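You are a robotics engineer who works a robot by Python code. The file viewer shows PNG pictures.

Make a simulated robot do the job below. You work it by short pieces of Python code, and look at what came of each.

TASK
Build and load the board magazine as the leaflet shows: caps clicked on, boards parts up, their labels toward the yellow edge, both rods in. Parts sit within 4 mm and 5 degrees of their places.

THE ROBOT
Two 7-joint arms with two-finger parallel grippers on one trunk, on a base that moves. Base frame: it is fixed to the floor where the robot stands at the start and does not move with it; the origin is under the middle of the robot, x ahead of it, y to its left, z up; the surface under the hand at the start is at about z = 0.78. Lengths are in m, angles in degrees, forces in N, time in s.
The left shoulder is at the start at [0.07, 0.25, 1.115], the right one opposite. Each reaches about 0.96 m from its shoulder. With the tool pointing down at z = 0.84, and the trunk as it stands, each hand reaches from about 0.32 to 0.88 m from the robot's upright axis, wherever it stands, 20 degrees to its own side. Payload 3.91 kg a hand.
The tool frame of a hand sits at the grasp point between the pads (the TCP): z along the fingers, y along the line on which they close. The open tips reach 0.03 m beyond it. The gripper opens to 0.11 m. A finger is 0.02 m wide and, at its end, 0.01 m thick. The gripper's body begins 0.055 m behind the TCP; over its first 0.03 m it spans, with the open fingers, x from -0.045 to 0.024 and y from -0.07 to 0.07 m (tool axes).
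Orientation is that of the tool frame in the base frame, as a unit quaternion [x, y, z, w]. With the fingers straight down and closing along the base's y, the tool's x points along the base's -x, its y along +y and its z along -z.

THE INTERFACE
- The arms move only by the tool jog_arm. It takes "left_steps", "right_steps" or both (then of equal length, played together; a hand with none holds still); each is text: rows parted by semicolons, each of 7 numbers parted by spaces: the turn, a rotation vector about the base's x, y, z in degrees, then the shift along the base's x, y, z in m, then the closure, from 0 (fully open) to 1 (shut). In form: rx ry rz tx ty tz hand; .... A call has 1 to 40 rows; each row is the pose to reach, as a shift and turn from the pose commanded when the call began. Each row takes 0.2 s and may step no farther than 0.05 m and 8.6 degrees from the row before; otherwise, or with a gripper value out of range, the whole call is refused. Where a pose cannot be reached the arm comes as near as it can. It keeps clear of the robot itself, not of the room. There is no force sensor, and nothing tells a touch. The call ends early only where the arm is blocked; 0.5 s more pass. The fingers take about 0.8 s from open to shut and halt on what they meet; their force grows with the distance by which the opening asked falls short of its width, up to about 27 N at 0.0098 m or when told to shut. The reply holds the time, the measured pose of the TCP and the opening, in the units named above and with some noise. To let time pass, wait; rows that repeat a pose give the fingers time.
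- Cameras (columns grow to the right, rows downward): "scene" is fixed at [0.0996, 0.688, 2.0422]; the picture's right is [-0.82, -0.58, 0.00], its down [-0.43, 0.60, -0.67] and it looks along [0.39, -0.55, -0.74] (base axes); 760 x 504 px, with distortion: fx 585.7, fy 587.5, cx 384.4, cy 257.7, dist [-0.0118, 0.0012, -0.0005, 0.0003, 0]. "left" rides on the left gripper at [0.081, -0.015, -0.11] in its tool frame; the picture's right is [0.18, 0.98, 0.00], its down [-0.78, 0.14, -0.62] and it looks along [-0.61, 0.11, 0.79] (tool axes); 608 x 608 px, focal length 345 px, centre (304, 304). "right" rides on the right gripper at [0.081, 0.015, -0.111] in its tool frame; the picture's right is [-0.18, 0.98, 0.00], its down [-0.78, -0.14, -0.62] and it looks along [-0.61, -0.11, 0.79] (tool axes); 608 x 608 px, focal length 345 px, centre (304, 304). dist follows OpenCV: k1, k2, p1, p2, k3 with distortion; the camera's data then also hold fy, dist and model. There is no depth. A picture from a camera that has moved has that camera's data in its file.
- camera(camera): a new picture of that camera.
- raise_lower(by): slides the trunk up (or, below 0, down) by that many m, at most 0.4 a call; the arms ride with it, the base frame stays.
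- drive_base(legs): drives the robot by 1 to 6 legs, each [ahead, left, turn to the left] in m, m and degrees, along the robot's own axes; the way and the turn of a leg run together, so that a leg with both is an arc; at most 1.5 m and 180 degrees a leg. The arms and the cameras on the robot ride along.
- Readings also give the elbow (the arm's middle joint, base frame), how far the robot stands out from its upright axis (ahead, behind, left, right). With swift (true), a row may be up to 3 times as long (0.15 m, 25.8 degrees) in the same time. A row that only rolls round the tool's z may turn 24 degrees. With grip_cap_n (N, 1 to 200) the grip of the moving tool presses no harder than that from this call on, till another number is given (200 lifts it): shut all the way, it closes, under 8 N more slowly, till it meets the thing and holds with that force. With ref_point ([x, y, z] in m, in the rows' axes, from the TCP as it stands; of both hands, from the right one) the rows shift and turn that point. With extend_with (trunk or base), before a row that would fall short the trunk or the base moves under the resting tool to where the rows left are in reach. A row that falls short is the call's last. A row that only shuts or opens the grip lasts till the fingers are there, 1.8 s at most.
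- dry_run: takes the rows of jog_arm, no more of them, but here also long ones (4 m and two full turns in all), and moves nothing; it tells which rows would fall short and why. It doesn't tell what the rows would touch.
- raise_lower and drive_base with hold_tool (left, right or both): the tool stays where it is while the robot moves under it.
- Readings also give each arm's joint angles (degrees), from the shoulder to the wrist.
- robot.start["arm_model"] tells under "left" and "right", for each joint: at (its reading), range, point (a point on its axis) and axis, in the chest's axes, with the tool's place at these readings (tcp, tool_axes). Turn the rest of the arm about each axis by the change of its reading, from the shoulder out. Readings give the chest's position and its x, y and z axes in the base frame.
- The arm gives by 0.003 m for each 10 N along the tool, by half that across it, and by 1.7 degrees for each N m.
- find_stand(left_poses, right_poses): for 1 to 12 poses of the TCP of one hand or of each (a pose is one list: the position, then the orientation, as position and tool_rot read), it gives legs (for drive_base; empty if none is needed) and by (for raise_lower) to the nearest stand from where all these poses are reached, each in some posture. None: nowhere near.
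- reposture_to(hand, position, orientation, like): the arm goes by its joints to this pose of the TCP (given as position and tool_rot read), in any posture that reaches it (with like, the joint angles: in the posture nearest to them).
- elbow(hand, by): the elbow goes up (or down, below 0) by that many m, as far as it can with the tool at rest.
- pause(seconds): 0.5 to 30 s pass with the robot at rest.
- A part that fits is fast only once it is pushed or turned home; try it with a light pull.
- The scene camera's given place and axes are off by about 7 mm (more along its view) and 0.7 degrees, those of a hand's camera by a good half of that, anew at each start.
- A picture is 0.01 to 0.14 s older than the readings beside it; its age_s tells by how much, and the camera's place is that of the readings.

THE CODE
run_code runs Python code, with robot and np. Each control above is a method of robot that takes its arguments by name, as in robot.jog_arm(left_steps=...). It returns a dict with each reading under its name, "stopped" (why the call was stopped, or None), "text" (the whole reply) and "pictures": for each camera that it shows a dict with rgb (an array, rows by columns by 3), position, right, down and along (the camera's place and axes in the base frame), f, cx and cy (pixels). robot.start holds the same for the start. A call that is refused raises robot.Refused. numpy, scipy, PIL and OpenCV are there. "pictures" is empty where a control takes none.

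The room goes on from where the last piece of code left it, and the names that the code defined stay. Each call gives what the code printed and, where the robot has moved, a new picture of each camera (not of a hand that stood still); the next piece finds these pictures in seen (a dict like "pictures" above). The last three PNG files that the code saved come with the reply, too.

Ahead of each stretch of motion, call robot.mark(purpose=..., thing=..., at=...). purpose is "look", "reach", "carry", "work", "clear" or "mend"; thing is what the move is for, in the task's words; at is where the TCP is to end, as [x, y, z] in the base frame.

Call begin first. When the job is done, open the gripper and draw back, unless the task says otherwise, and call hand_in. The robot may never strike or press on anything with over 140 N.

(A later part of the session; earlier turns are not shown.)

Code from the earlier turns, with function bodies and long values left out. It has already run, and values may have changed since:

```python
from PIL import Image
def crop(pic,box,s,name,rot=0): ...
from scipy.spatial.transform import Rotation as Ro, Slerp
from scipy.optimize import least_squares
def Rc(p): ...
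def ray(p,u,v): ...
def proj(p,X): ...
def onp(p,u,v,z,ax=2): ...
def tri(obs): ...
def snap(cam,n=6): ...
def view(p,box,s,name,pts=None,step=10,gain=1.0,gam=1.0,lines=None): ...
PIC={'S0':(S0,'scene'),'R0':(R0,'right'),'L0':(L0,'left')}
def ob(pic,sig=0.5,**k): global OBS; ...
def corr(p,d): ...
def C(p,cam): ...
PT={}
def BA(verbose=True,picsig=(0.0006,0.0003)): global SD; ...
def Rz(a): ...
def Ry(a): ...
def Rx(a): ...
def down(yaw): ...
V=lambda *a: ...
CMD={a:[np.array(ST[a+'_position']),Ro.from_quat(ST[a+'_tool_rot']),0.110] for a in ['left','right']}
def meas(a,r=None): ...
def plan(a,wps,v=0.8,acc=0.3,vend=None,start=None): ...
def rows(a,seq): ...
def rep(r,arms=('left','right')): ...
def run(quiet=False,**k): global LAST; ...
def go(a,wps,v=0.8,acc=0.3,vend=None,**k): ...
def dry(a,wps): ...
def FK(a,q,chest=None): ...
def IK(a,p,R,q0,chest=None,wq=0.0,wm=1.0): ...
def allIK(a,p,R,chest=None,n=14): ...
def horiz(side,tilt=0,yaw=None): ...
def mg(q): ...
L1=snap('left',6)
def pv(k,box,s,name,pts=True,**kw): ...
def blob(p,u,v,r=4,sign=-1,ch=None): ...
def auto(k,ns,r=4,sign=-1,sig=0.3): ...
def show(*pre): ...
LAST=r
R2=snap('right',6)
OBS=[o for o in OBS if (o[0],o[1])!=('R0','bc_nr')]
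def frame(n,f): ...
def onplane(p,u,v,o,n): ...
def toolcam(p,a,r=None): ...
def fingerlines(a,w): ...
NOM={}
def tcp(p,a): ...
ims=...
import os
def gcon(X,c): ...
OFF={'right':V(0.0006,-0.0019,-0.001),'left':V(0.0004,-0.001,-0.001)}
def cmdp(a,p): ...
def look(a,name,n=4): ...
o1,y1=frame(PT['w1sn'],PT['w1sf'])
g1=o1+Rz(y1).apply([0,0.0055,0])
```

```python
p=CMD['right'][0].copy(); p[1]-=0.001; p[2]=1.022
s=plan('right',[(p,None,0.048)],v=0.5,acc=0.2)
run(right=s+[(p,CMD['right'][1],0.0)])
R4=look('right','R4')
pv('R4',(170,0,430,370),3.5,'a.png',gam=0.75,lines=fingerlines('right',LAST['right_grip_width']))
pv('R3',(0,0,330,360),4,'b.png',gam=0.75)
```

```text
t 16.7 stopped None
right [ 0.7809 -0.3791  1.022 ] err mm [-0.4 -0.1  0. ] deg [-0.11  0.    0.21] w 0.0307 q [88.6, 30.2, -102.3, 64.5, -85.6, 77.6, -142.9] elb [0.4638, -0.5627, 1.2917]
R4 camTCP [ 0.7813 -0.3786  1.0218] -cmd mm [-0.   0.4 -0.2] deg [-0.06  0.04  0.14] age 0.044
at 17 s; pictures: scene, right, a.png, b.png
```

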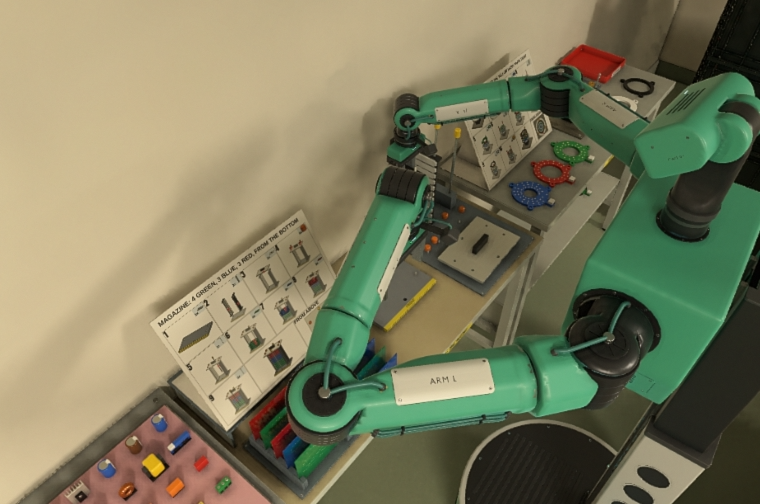

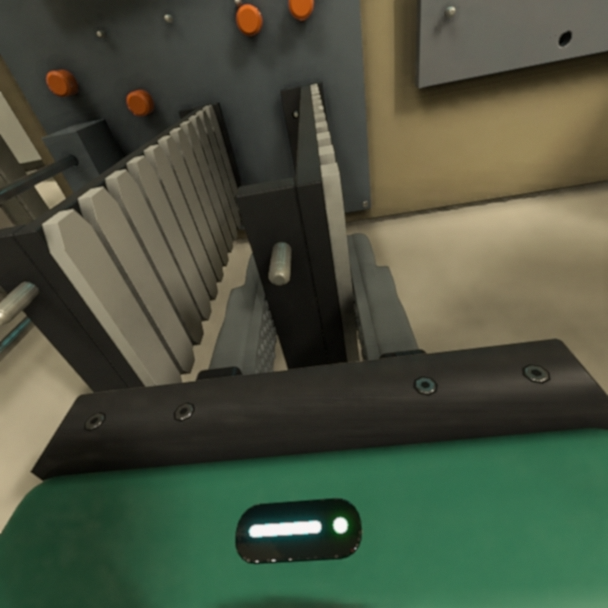

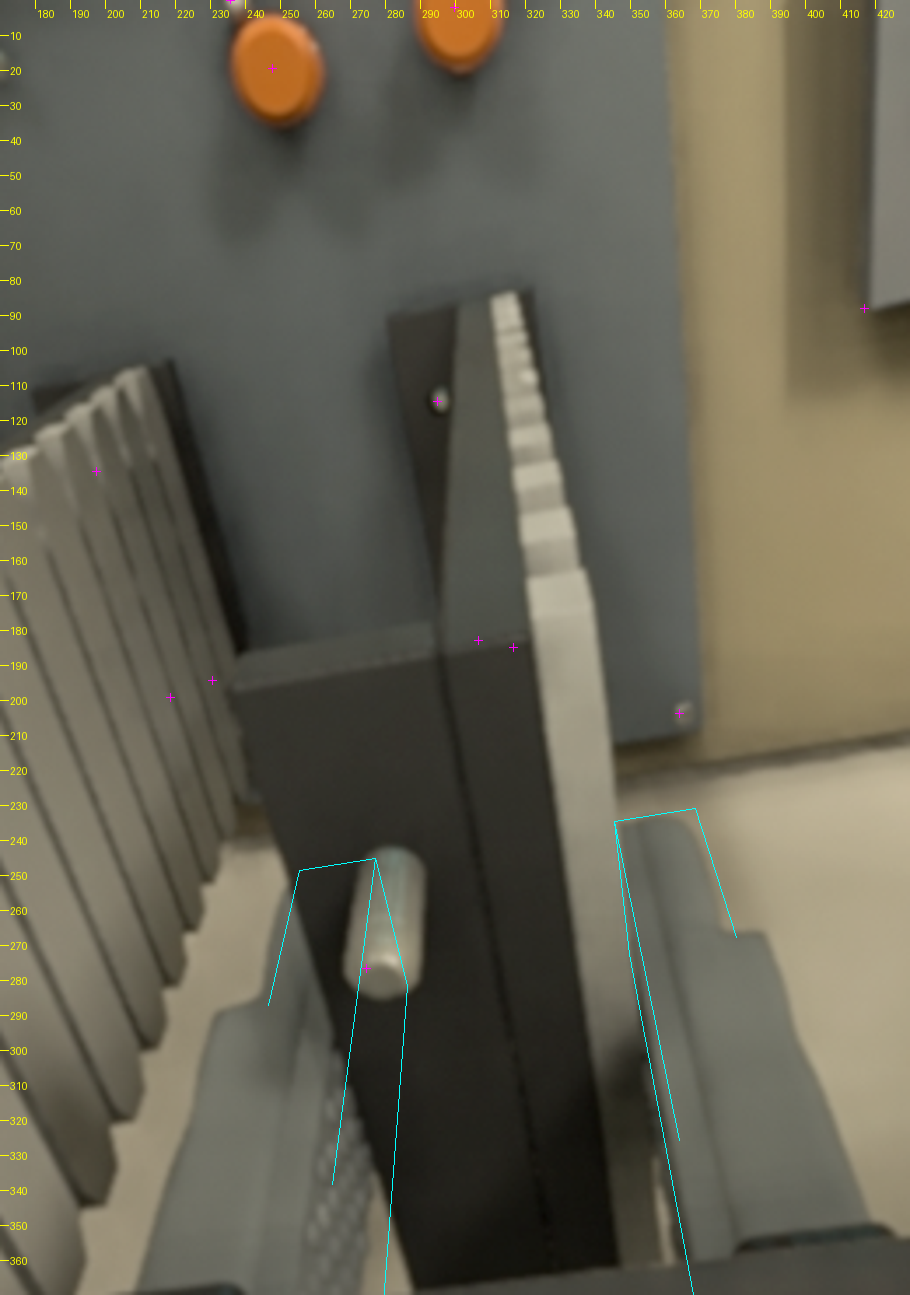

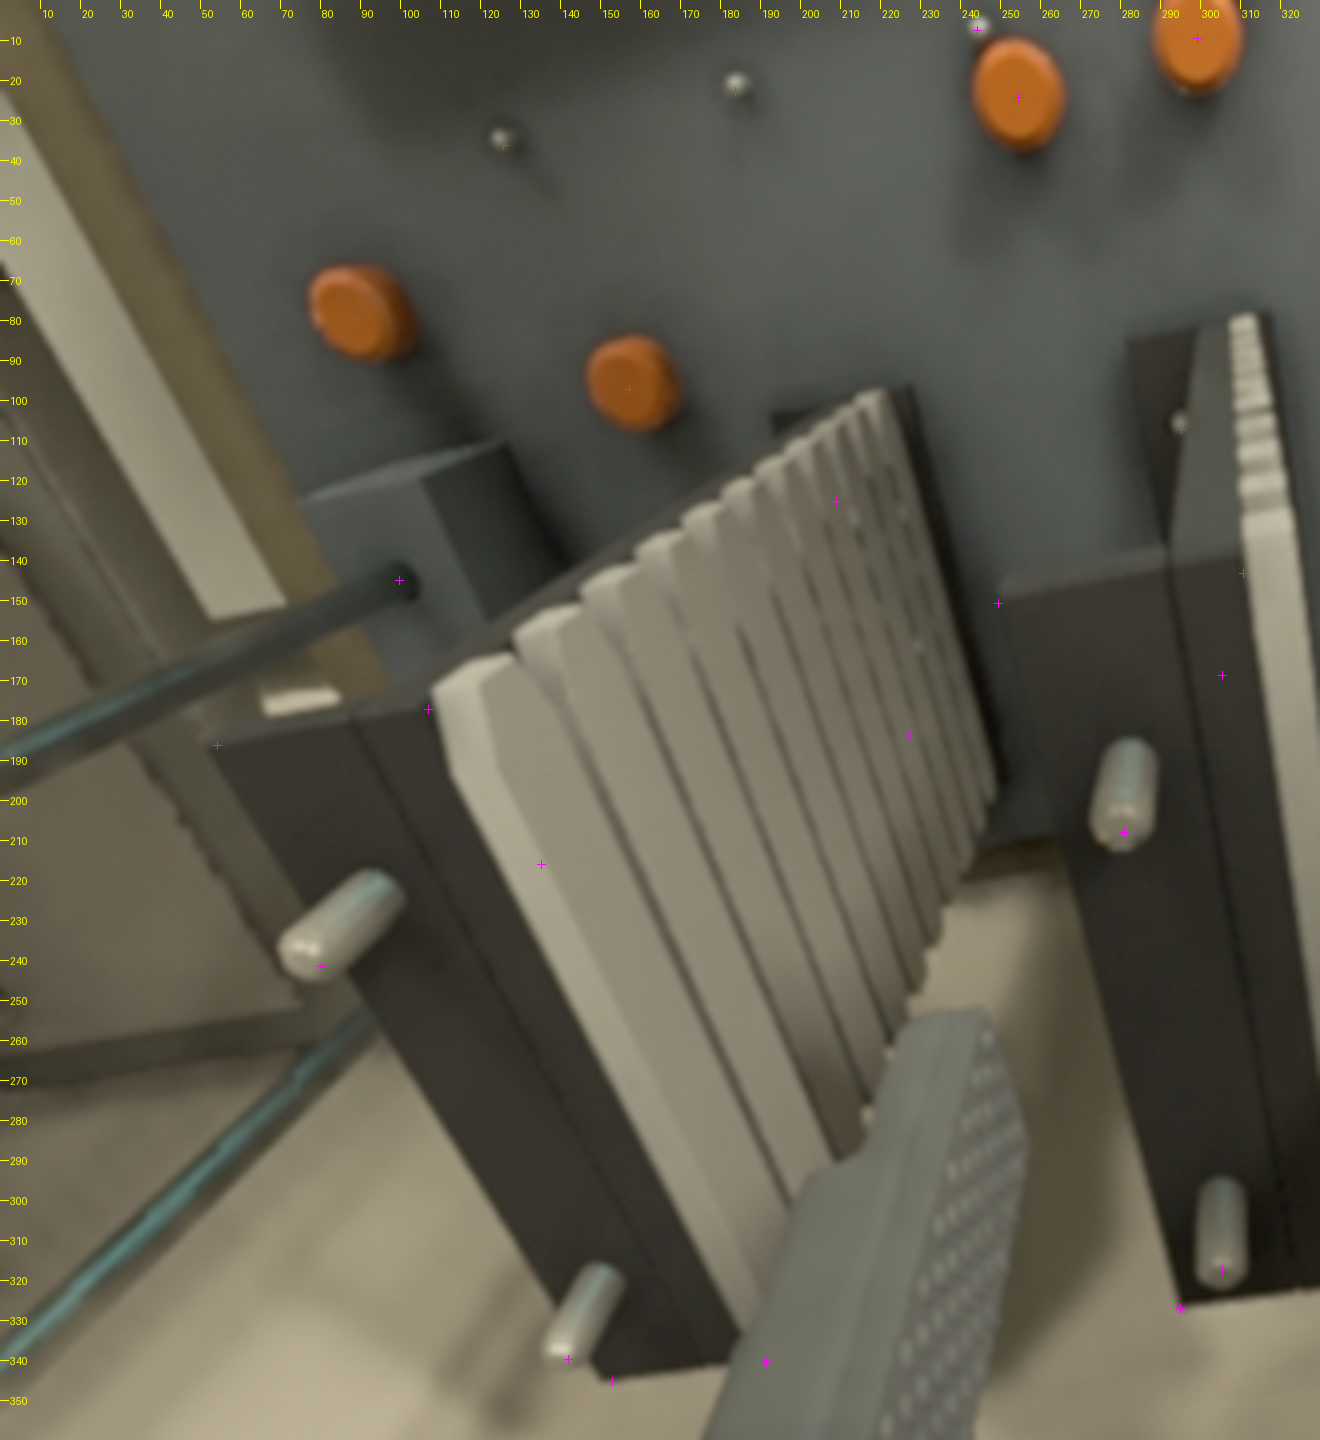

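```python
OFF['right']=V(0,0.0004,-0.0002)
P4,Rr4=tcp(R4,'right')
mid1,yw1=frame(PT['w1pn'],PT['w1pf'])
Ft=Rr4.inv().apply(mid1-P4); print('foot in tool',Ft)
midL,ywL=frame(PT['bp_nl'],PT['bp_fl']); midR,ywR=frame(PT['bp_nr'],PT['bp_fr']); print(midL,ywL,midR,ywR)
dv=midL-midR; YB=np.degrees(np.arctan2(-dv[0],dv[1])); print('base yaw',YB)
Rt=Rz(YB-yw1-180)*Rr4
Pt=midL-Rt.apply(Ft); print(Pt)
hov=Pt+[0,0,0.022]
robot.mark(purpose='carry',thing='first side wall',at=list(Pt))
p0=CMD['right'][0]
wps=[(p0+[0,0,0.045],None,0.0,0.015),((0.725,-0.33,1.075),down(-45),0.0,0.05),((0.70,-0.23,1.075),down(-120),0.0,0.05),((0.69,-0.12,1.075),down(-178),0.0,0.03),(cmdp('right',hov+[0,0,0.015]),Rt,0.0,0.01),(cmdp('right',hov),Rt,0.0)]
dry('right',wps)
go('right',wps,v=0.8,acc=0.15)
R5=look('right','R5')
pv('R5',(200,0,608,260),3.4,'a.png',gam=0.8)
a=np.hstack([R4['rgb'][60:160,260:350],R5['rgb'][60:160,260:350]]); view(a,(0,0,180,100),8,'b.png',gam=0.7)
```

```text
foot in tool [-0.001  -0.0066  0.2303]
[ 0.6917 -0.0756  0.8013] -3.5814307440469673 [ 0.6809 -0.2552  0.8012] -3.6232089633668614
base yaw -3.4230502694344556
[ 0.6922 -0.0825  1.0316]
every row is in reach
t 24.5 stopped None
right [ 0.6907 -0.0843  1.0545] err mm [-1.5 -1.4  0.7] deg [-0.06  0.15  0.43] w 0.0307 q [93.1, 5.8, -104.8, 70.7, -82.1, 77.3, 66.5] elb [0.5081, -0.4017, 1.3262]
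R5 camTCP [ 0.6913 -0.0854  1.0546] -cmd mm [-0.9 -2.5  0.8] deg [0.08 0.22 0.35] age 0.045
at 25 s; pictures: scene, right, a.png, b.png
```

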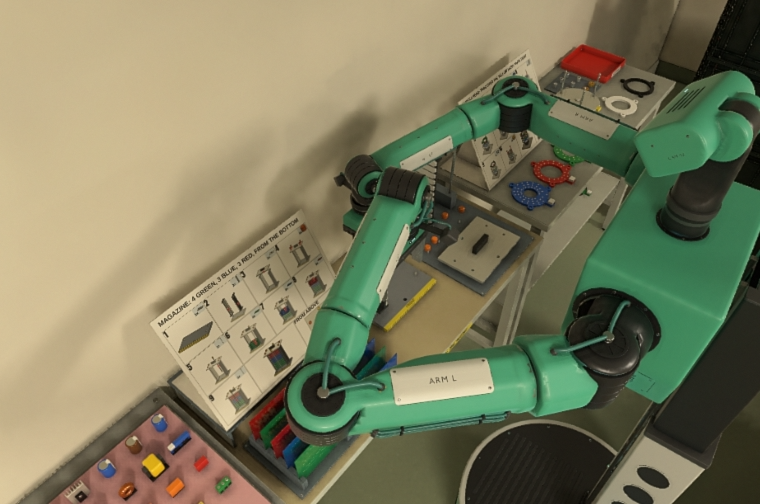

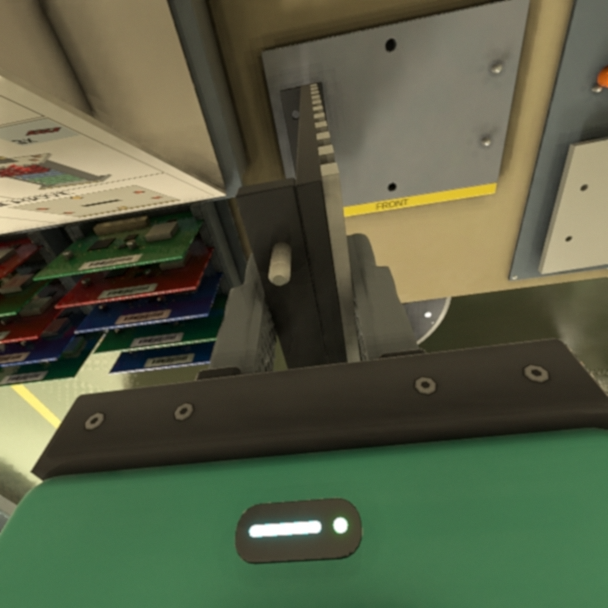

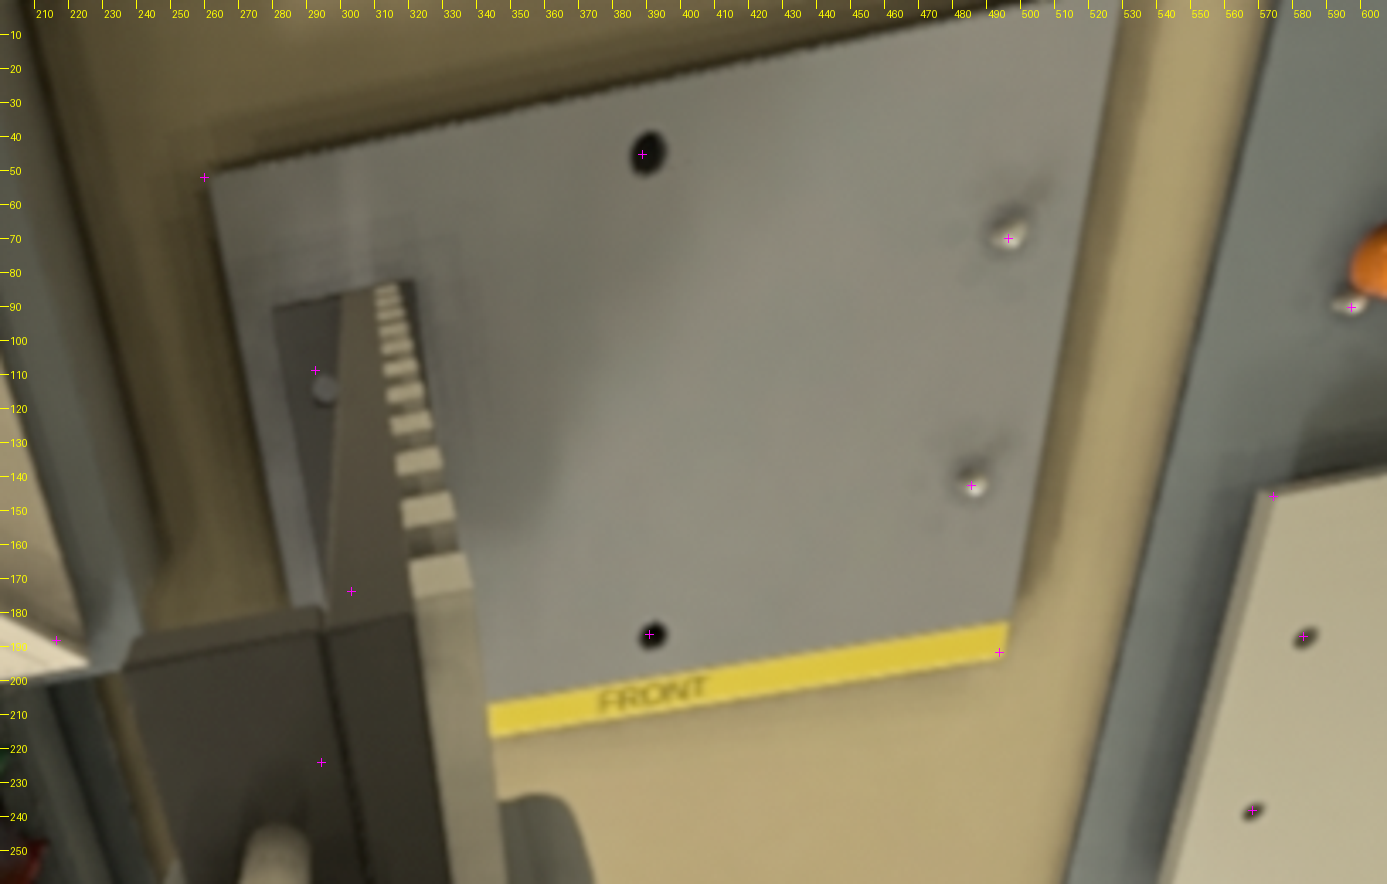

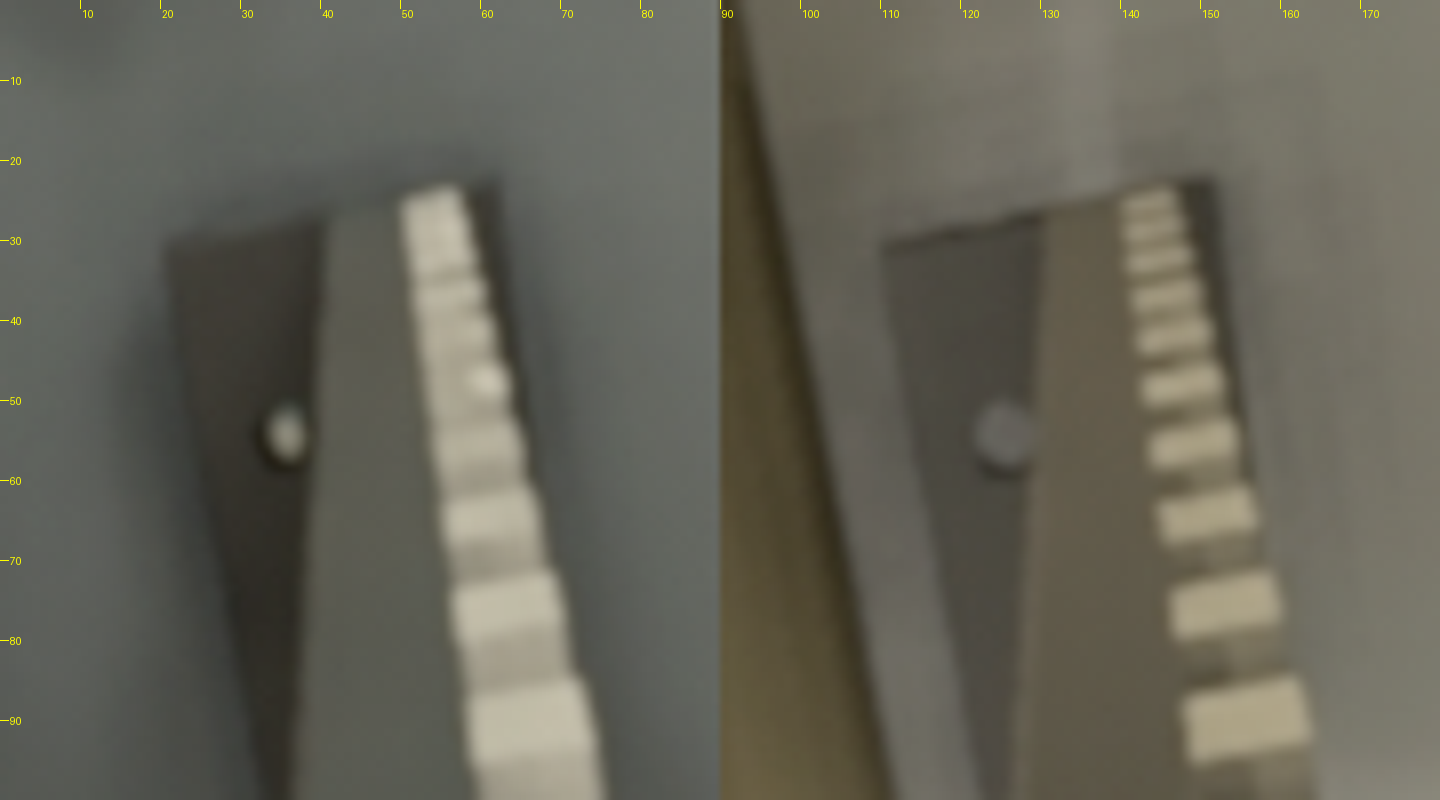

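```python
auto('R5',['bh_f'],8); auto('R5',['bh_n'],6); auto('R5',['th_fl','th_nl'],5)
ob('R5',bc_fl=(261.7,51.5),bp_fr=(496.4,70.5),bp_nr=(486.3,143))
auto('R3',['bh_f'],8); auto('R4',['bh_f'],9); auto('R3',['cp1','cp2','w1pn','bp_fr'],3,1); auto('R4',['cp1','cp2','w1pn','bp_fr'],3,1)
ob('R3',bc_fr=(401.7,82.8),w2sn=(77,240),w2sf=(140,338.5),w2tnr=(50.5,186.7),w2tnl=(108.3,176.5),w2tfr=(150.7,345),w1sn=(280,207.5),w1sf=(305.3,317),w1tfr=(295,326.5),w1tfl=(337.7,321.3),w1tnr=(249.5,150),w1tnl=(311,139),cap1=(87,78.5),cap2=(156.3,95.5),cap3=(254.5,23.5),rod1b=(101,145.5))
ob('R4',bc_fr=(418.8,88.5))
BA(False); show('b','g_np','w2')
def footerr(pic,Ft,mid,ywT,R_ref,yw_ref):
    P_,R_=tcp(pic,'right'); F=P_+R_.apply(Ft); dR=R_*R_ref.inv()
    ax=dR.apply([0,0,1]); ex=dR.apply(Rz(yw_ref).apply([1,0,0]))
    print('foot-target mm',((F-mid)*1000).round(1),'tilt',np.degrees(ax[:2]).round(2),'yaw',np.degrees(np.arctan2(ex[1],ex[0])).round(2),'target',ywT); return F-mid
mid1,yw1=frame(PT['w1pn'],PT['w1pf']); Ft=Rr4.inv().apply(mid1-P4)
midL,ywL=frame(PT['bp_nl'],PT['bp_fl']); midR,ywR=frame(PT['bp_nr'],PT['bp_fr']); print(midL,ywL,midR,ywR,yw1,frame(PT['bh_n'],PT['bh_f']))
footerr(R5,Ft,midL,ywL+180,Rr4,yw1)
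L2=look('left','L2')
P_,R_=tcp(R5,'right'); hl=[P_+R_.apply(Rr4.inv().apply(PT[n]-P4)) for n in ['w1pn','w1pf']]
l2=C(L2,'left'); view(L2,(130,170,240,280),10,'a.png',pts=proj(l2,hl+[PT['bp_nl'],PT['bp_fl']]),gam=0.7)
view(R5,(0,190,240,400),5,'b.png',gam=0.7)
```

```text
R5 bh_f (np.float64(390.6), np.float64(45.16)) [ 1.5 -0.4]
R5 bh_n (np.float64(392.16), np.float64(187.06)) [1.1 0.5]
R5 th_fl (np.float64(584.05), np.float64(187.81)) [0.5 0.6]
R5 th_nl (np.float64(568.66), np.float64(238.85)) [0.4 0.5]
R3 bh_f (np.float64(527.69), np.float64(39.41)) [ 0.7 -1.4]
R4 bh_f (np.float64(565.29), np.float64(38.3)) [ 2.  -0.6]
R3 cp1 (np.float64(124.84), np.float64(34.54)) [-1.  -1.9]
R3 cp2 (np.float64(183.87), np.float64(20.55)) [ 0.1 -2.3]
R3 w1pn (np.float64(295.24), np.float64(105.82)) [-0.  -1.6]
R3 bp_fr (np.float64(428.95), np.float64(14.24)) [ 1.  -2.3]
R4 cp1 (np.float64(98.97), np.float64(33.53)) [0.1 0.1]
R4 cp2 (np.float64(166.81), np.float64(16.9)) [ 1.3 -0.7]
R4 w1pn (np.float64(295.97), np.float64(114.32)) [ 0.9 -0.5]
R4 bp_fr (np.float64(452.44), np.float64(9.0)) [ 2.3 -1.3]
scene [ 0.57 -0.01 -0.4 ] [ 5.5  3.  -2.4] sd [0.14 0.12 0.08] [3.3 3.9 2.7]
left [ 0.16 -0.71 -0.12] [0.2 1.9 2.3] sd [0.08 0.07 0.06] [0.4 0.6 1. ]
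right [-0.03  0.16 -0.34] [-3.9 -1.6  2.2] sd [0.06 0.05 0.06] [0.3 0.5 0.9]
L0 rms 0.22 [('bc_nl', array([-0.6,  1.1]))]
L1 rms 0.1 []
R0 rms 0.27 []
R1 rms 0.25 []
R2 rms 0.28 []
R3 rms 0.23 []
R4 rms 0.16 []
R5 rms 0.25 []
S0 rms 0.27 []
TL rms 0.29 []
TR rms 0.18 []
bc_fl [ 0.7682 -0.0609  0.7948] [0.4 0.5 1.2]
bc_fr [ 0.7555 -0.28    0.7947] [0.4 0.4 1.2]
bc_nl [ 0.6059 -0.0508  0.7946] [0.7 0.6 1.2]
bc_nr [ 0.5945 -0.27    0.7947] [0.8 0.9 1.2]
bh_f [ 0.7479 -0.1695  0.7948] [0.3 0.3 1.1]
bh_n [ 0.6253 -0.1623  0.7948] [0.3 0.3 1.1]
bp_fl [ 0.7212 -0.0778  0.8024] [0.6 0.6 1.2]
bp_fr [ 0.7102 -0.2567  0.8023] [0.3 0.3 1.1]
bp_nl [ 0.6617 -0.0741  0.8024] [0.5 0.5 1.2]
bp_nr [ 0.6512 -0.2534  0.8023] [0.4 0.4 1.2]
g_np [0.0097 0.0558 0.0298] [0.1 0.3 0.7]
w2pf [ 0.807  -0.4766  0.7931] [1.6 1.2 1.7]
w2pn [ 0.7468 -0.4728  0.7931] [1.2 0.8 1.7]
w2sf [ 0.8053 -0.4763  1.0475] [0.7 0.6 1.2]
w2sn [ 0.7462 -0.4728  1.0475] [0.5 0.5 1.2]
w2tfl [ 0.8272 -0.4622  1.0295] [0.8 0.6 1.2]
w2tfr [ 0.8254 -0.4878  1.0296] [0.7 0.6 1.2]
w2tnl [ 0.7284 -0.4561  1.0293] [0.4 0.5 1.2]
w2tnr [ 0.7264 -0.4826  1.0297] [0.5 0.6 1.2]
[ 0.6915 -0.076   0.8024] -3.5681776569763795 [ 0.6807 -0.255   0.8023] -3.2011948076531347 -3.3657833581629584 (array([ 0.6866, -0.1659,  0.7948]), np.float64(-3.351430559719852))
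foot-target mm [-1.  -2.5 23.6] tilt [ 0.22 -0.08] yaw 176.84 target 176.4318223430236
L2 camTCP [0.4953 0.0711 1.2189] -cmd mm [ 0.8  1.5 -0.8] deg [-0.12  0.02 -0.05] age 0.034
at 25 s; pictures: a.png, b.png
```

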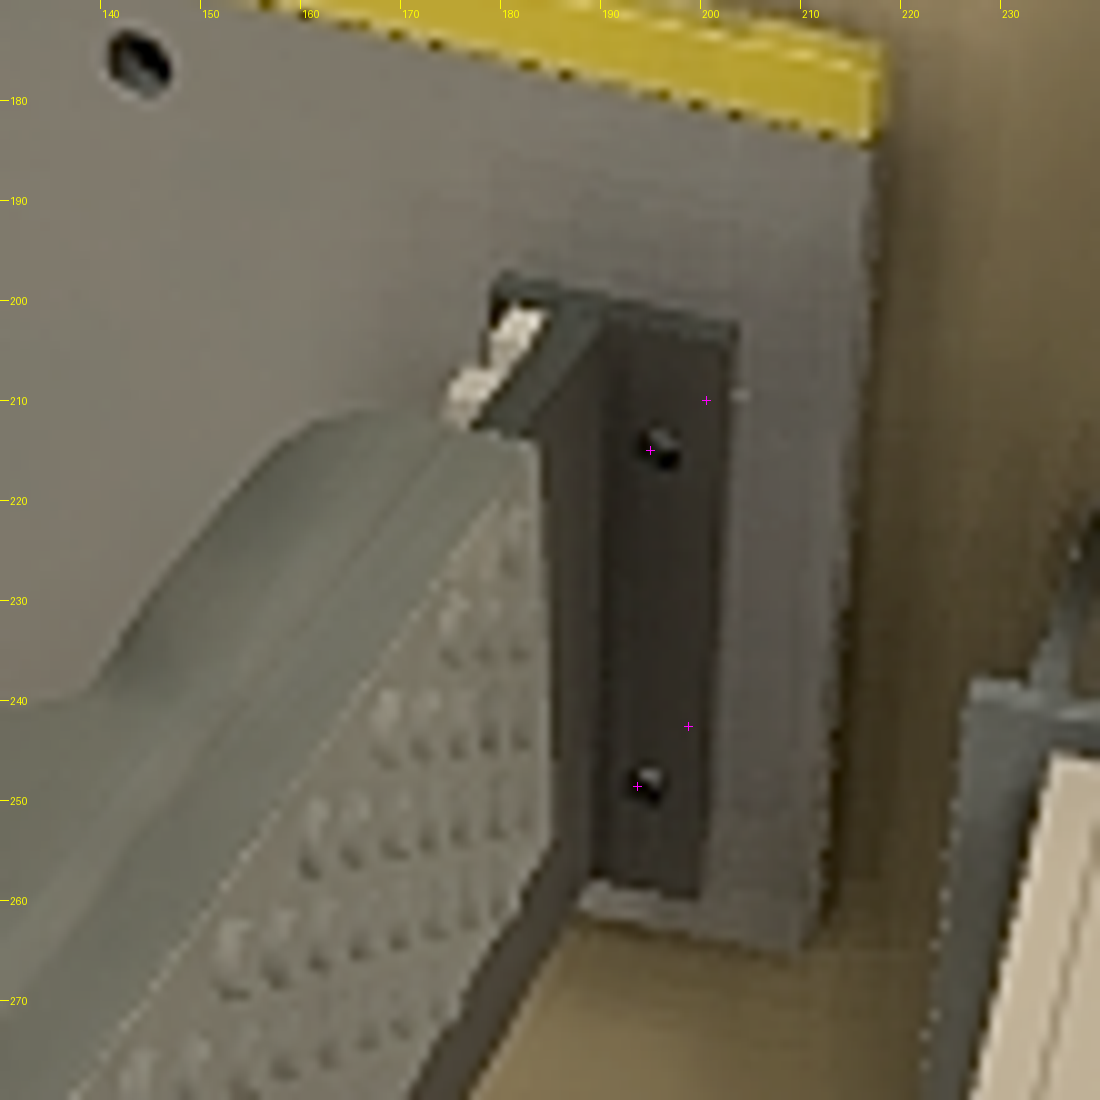

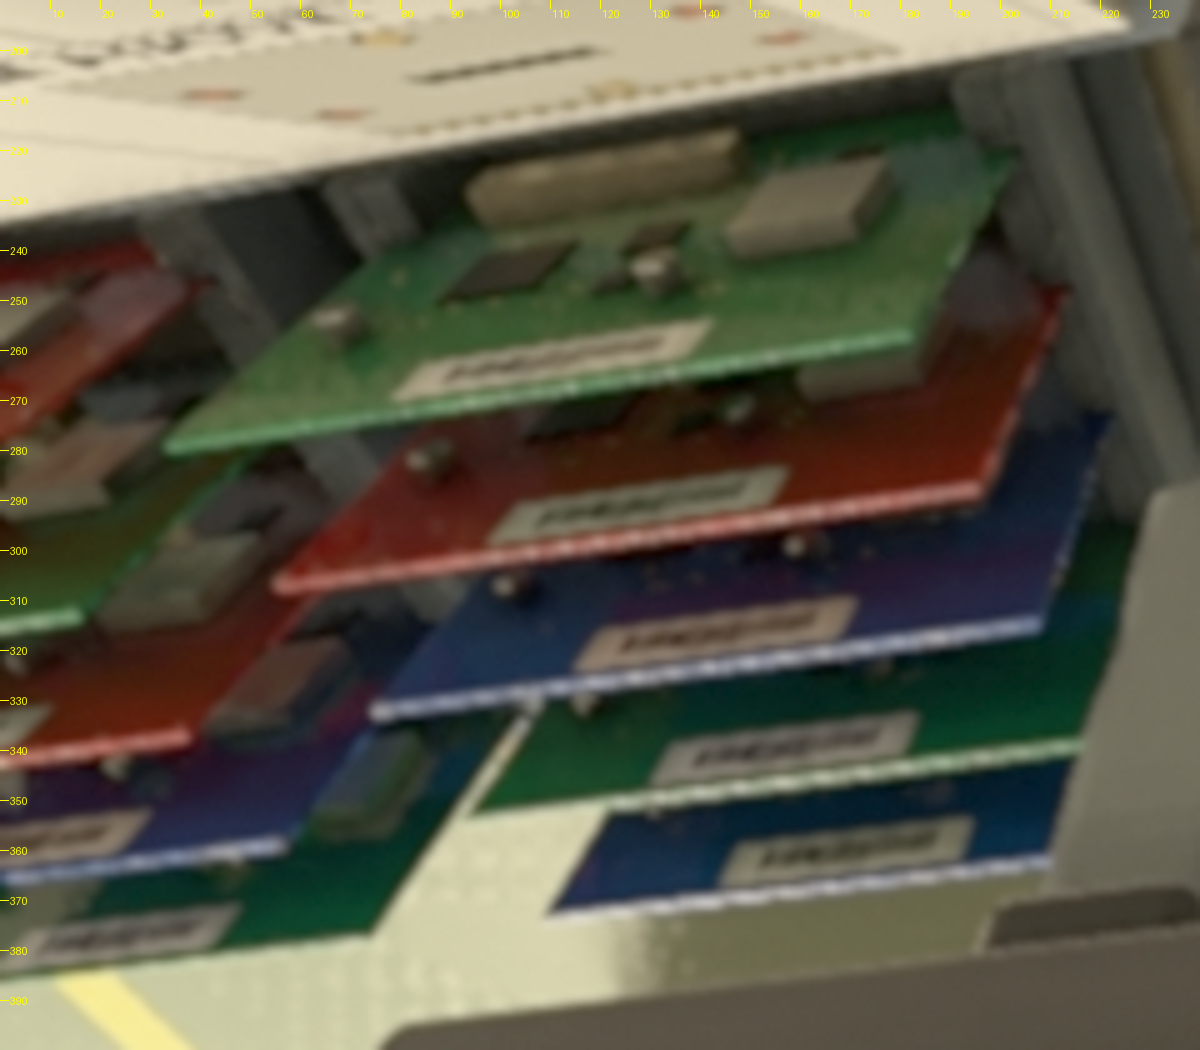

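```python
def resect(k,sig=(0.0012,0.001)):
    p,cam=PIC[k]; O=[o for o in OBS if o[0]==k and o[1] in PT]
    X=np.array([PT[o[1]] for o in O]); uv=np.array([[o[2],o[3]] for o in O]); sg=np.array([o[4] for o in O])
    f=lambda e: np.concatenate([((proj(C(corr(p,e),cam),X)-uv)/sg[:,None]).ravel(),e/np.repeat(sig,3)])
    s=least_squares(f,np.zeros(6),x_scale=0.001,loss='soft_l1',f_scale=2); 
    print('resect',k,np.degrees(s.x[:3]).round(2),(s.x[3:]*1000).round(1),'rms',np.sqrt(((proj(C(corr(p,s.x),cam),X)-uv)**2).mean()).round(2))
    return corr(p,s.x)
BA(False,picsig=(0.001,0.0007)); show('bp','bh')
P4,Rr4=tcp(resect('R4'),'right'); mid1,yw1=frame(PT['w1pn'],PT['w1pf']); Ft=Rr4.inv().apply(mid1-P4)
midL,ywL=frame(PT['bp_nl'],PT['bp_fl']); midR,ywR=frame(PT['bp_nr'],PT['bp_fr']); YB=frame(PT['bh_n'],PT['bh_f'])[1]; print(YB)
e=footerr(resect('R5'),Ft,midL,YB+180,Rr4,yw1)
p=CMD['right'][0]-[e[0],e[1],0.012]
go('right',[(p,Rz(-0.2)*CMD['right'][1],0.0)],v=0.3,acc=0.15)
R6=look('right','R6'); auto('R6',['bh_f'],8); auto('R6',['bh_n'],6); auto('R6',['th_fl','th_nl'],5)
e=footerr(resect('R6'),Ft,midL,YB+180,Rr4,yw1)
pv('R6',(250,30,410,200),7,'a.png',gam=0.7)
```

```text
scene [ 0.54 -0.   -0.41] [ 5.1  2.5 -2.7] sd [0.14 0.12 0.1 ] [3.5 3.9 3.1]
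left [ 0.19 -0.61 -0.1 ] [-0.5  2.   2.4] sd [0.1  0.09 0.07] [0.8 0.8 1.3]
right [-0.03  0.14 -0.35] [-3.8 -1.7  2.3] sd [0.08 0.07 0.07] [0.6 0.8 1.2]
L0 rms 0.21 []
L1 rms 0.05 []
R0 rms 0.26 []
R1 rms 0.25 []
R2 rms 0.27 []
R3 rms 0.22 []
R4 rms 0.13 []
R5 rms 0.23 []
S0 rms 0.27 []
TL rms 0.26 []
TR rms 0.16 []
bh_f [ 0.7479 -0.1694  0.7944] [0.5 0.5 1.5]
bh_n [ 0.6253 -0.1622  0.7944] [0.5 0.5 1.5]
bp_fl [ 0.7212 -0.0778  0.802 ] [0.7 0.7 1.5]
bp_fr [ 0.7102 -0.2567  0.8019] [0.5 0.5 1.5]
bp_nl [ 0.6617 -0.074   0.802 ] [0.6 0.7 1.5]
bp_nr [ 0.6512 -0.2533  0.8019] [0.5 0.5 1.5]
resect R4 [ 0.01 -0.04  0.04] [-0.5 -0.4  0.3] rms 0.13
-3.363432592454065
resect R5 [ 0.    0.03 -0.05] [-0.3  0.1  0. ] rms 0.22
foot-target mm [-1.5 -2.9 24.2] tilt [ 0.23 -0.07] yaw 176.95 target 176.63656740754593
t 25.4 stopped None
right [ 0.6936 -0.0804  1.0423] err mm [-0.1 -0.4  0.5] deg [-0.17  0.38  0.06] w 0.0307 q [92.1, 5.1, -105.2, 69.5, -82.6, 76.6, 66.6] elb [0.5079, -0.3951, 1.3183]
R6 camTCP [ 0.6935 -0.0816  1.0419] -cmd mm [-0.1 -1.6  0.1] deg [-0.03  0.24  0.17] age 0.016
R6 bh_f (np.float64(395.86), np.float64(46.78)) [-0.9 -0.3]
R6 bh_n (np.float64(397.36), np.float64(191.88)) [-0.5  0.1]
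R6 th_fl (np.float64(595.45), np.float64(191.04)) [-0.5 -0.1]
R6 th_nl (np.float64(578.95), np.float64(243.11)) [-0.6 -0.1]
resect R6 [0.   0.01 0.02] [ 0.6 -0.1  0.3] rms 0.1
foot-target mm [ 0.4 -0.5 11.1] tilt [0.25 0.06] yaw 176.51 target 176.63656740754593
at 25 s; pictures: scene, right, a.png
```

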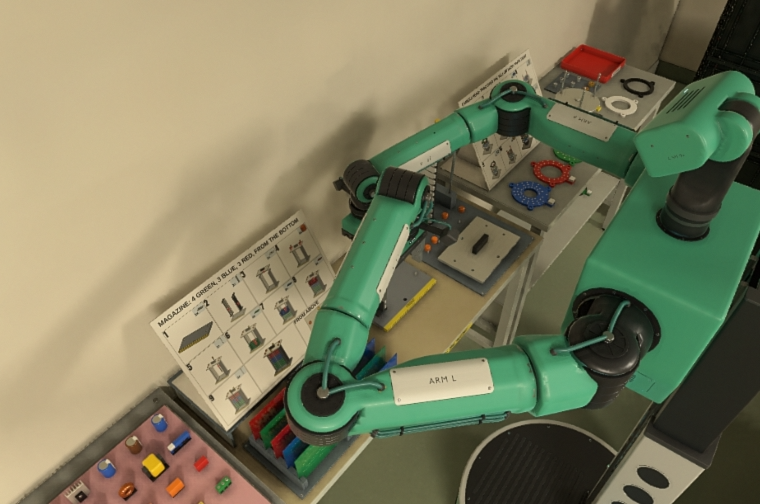

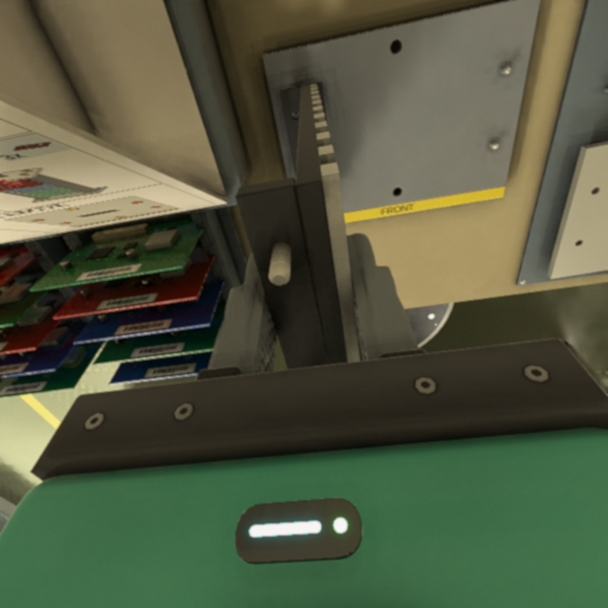

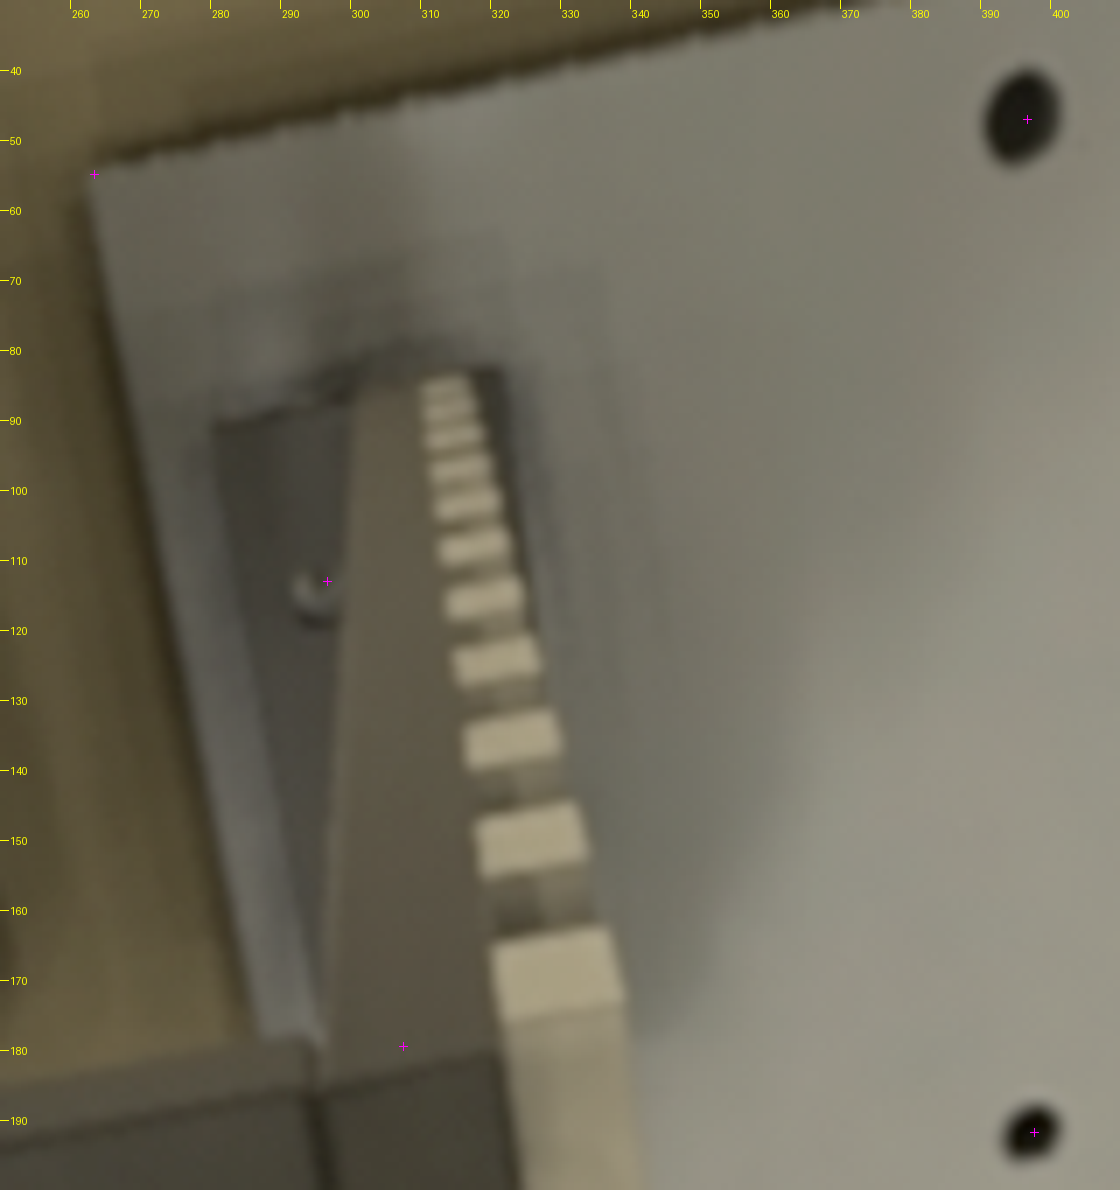

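```python
p=CMD['right'][0]+[-0.0003,0.0004,-0.0135]
go('right',[(p,None,0.0)],v=0.1,acc=0.08)
R7=look('right','R7'); auto('R7',['bh_f'],8); auto('R7',['bh_n'],6); auto('R7',['th_nl'],5)
e=footerr(resect('R7'),Ft,midL,YB+180,Rr4,yw1)
pv('R7',(250,30,410,200),6,'a.png',gam=0.7)
L3=look('left','L3'); pv('L3',(130,170,240,280),8,'b.png',gam=0.7)
```

```text
t 26.7 stopped None
right [ 0.6915 -0.0808  1.0317] err mm [-1.9 -1.2  3.4] deg [-0.17  0.15 -0.06] w 0.0307 q [91.2, 4.7, -105.8, 69.0, -83.3, 75.9, 66.8] elb [0.5132, -0.3912, 1.3117]
R7 camTCP [ 0.6921 -0.0815  1.0309] -cmd mm [-1.2 -1.9  2.6] deg [-0.21  0.05  0.06] age 0.038
R7 bh_f (np.float64(398.6), np.float64(46.83)) [0.  0.2]
R7 bh_n (np.float64(399.81), np.float64(195.41)) [0.2 0.3]
R7 th_nl (np.float64(585.42), np.float64(247.27)) [-0.2  0.2]
resect R7 [ 0.    0.02 -0.01] [-0.2 -0.1 -0.1] rms 0.12
foot-target mm [ 0.3 -0.4  0.3] tilt [0.06 0.23] yaw 176.42 target 176.63656740754593
L3 camTCP [0.495  0.0701 1.2186] -cmd mm [ 0.5  0.5 -1.1] deg [-0.04 -0.01 -0.04] age 0.027
at 27 s; pictures: scene, right, a.png, b.png
```

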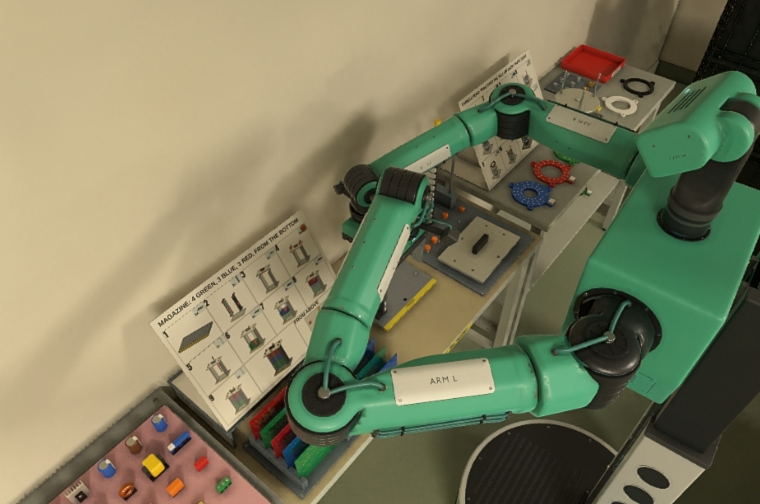

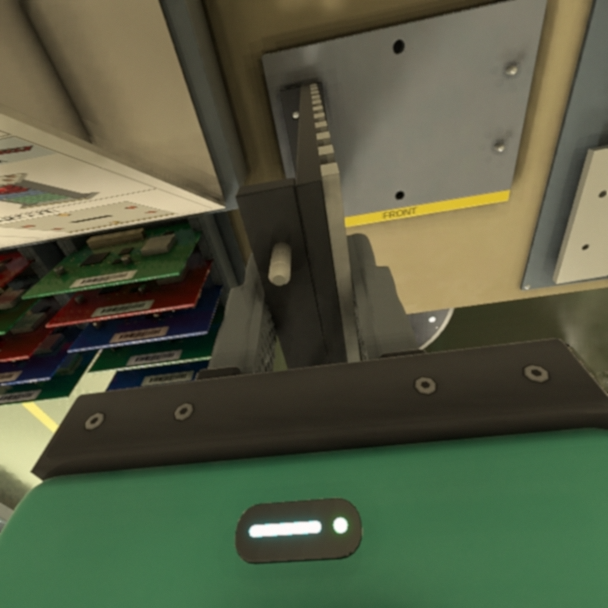

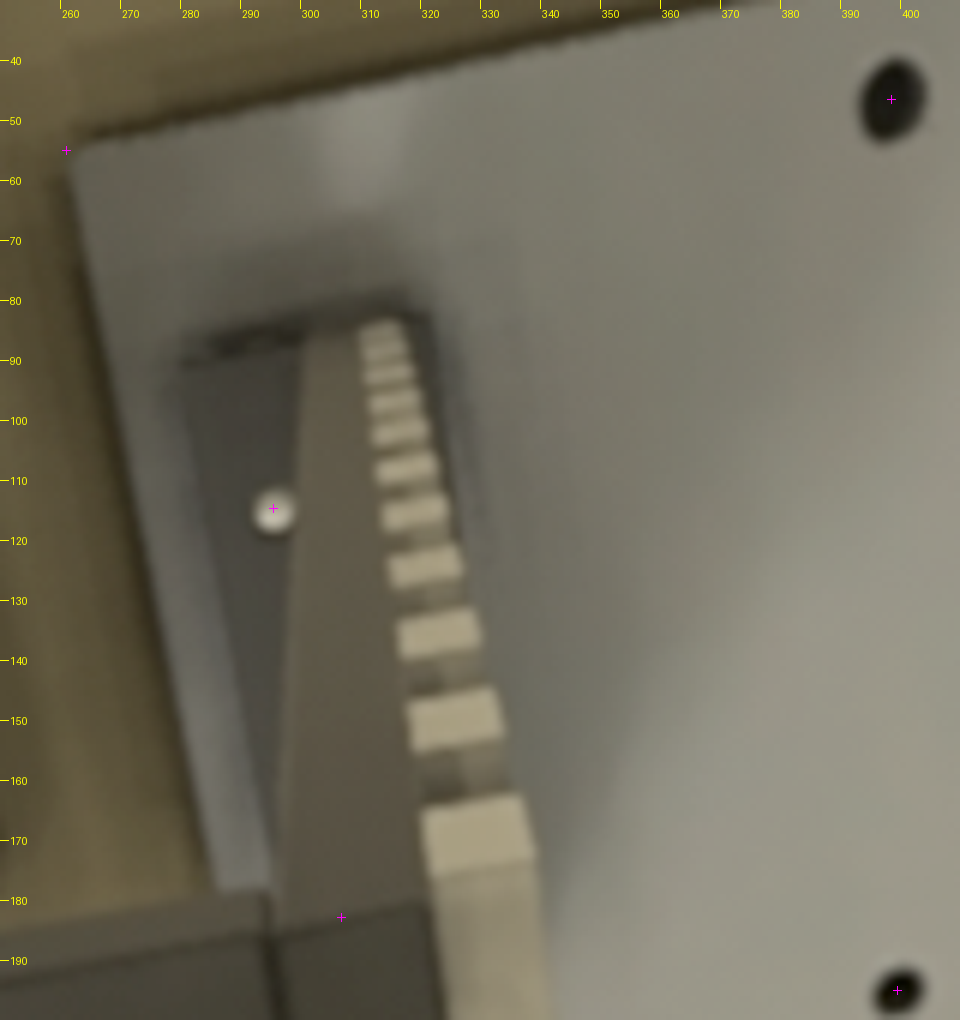

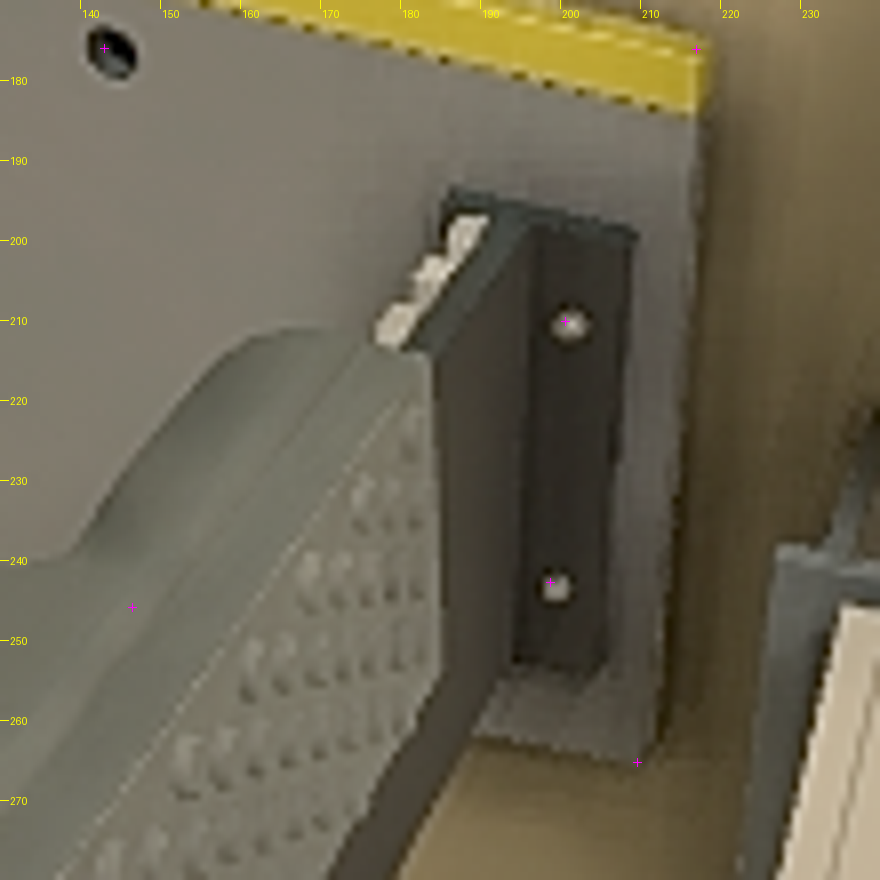

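```python
OFF['right']=V(0,0,0)
p=CMD['right'][0]; Rn=CMD['right'][1]
robot.mark(purpose='clear',thing='first side wall',at=[0.692,-0.081,1.10])
pr=V(0.6925,-0.0802,1.031)
s=[(pr,Rn,0.03),(pr,Rn,0.045)]
run(right=s+plan('right',[((0.6925,-0.0805,1.095),None,0.055)],v=0.6,start=s[-1]))
R8=look('right','R8')
pv('R8',(220,30,420,330),4,'a.png',gam=0.7)
o2,y2=frame(PT['w2sn'],PT['w2sf']); g2=o2+Rz(y2).apply([0,0.0055,0]); print(g2,y2,frame(PT['w2pn'],PT['w2pf']))
robot.mark(purpose='reach',thing='second side wall',at=[g2[0],g2[1],1.022])
wps=[((0.69,-0.13,1.12),down(-165),None,0.04),((0.70,-0.28,1.13),down(-90),None,0.05),((0.76,-0.45,1.12),down(-8),None,0.03),((g2[0],g2[1],1.10),down(-3.5),None,0.015),((g2[0],g2[1],1.072),None,None)]
go('right',wps,v=0.9,acc=0.2)
R9=look('right','R9')
pv('R9',(170,0,430,370),3.5,'b.png',gam=0.75,lines=fingerlines('right',0.055))
```

```text
t 28.5 stopped None
right [ 0.6918 -0.0815  1.0952] err mm [-0.7 -1.   0.2] deg [-0.18  0.04 -0.06] w 0.0548 q [96.1, 5.9, -102.9, 71.1, -80.5, 80.3, 67.2] elb [0.5077, -0.3998, 1.3489]
R8 camTCP [ 0.6928 -0.081   1.0951] -cmd mm [ 0.3 -0.5  0.1] deg [-0.2  -0.14  0.09] age 0.046
[ 0.7762 -0.469   1.0471] -3.3624507095885257 (array([ 0.7769, -0.4748,  0.7928]), np.float64(-3.631773204852444))
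t 35.1 stopped None
right [ 0.7759 -0.4673  1.071 ] err mm [-0.3  1.7 -1. ] deg [-0.11  0.   -0.17] w 0.0548 q [90.4, 38.6, -98.3, 65.5, -86.6, 82.5, -149.8] elb [0.431, -0.6135, 1.3104]
R9 camTCP [ 0.7772 -0.4696  1.0715] -cmd mm [ 1.  -0.5 -0.5] deg [-0.08 -0.11 -0.  ] age 0.026
at 35 s; pictures: scene, right, a.png, b.png
```

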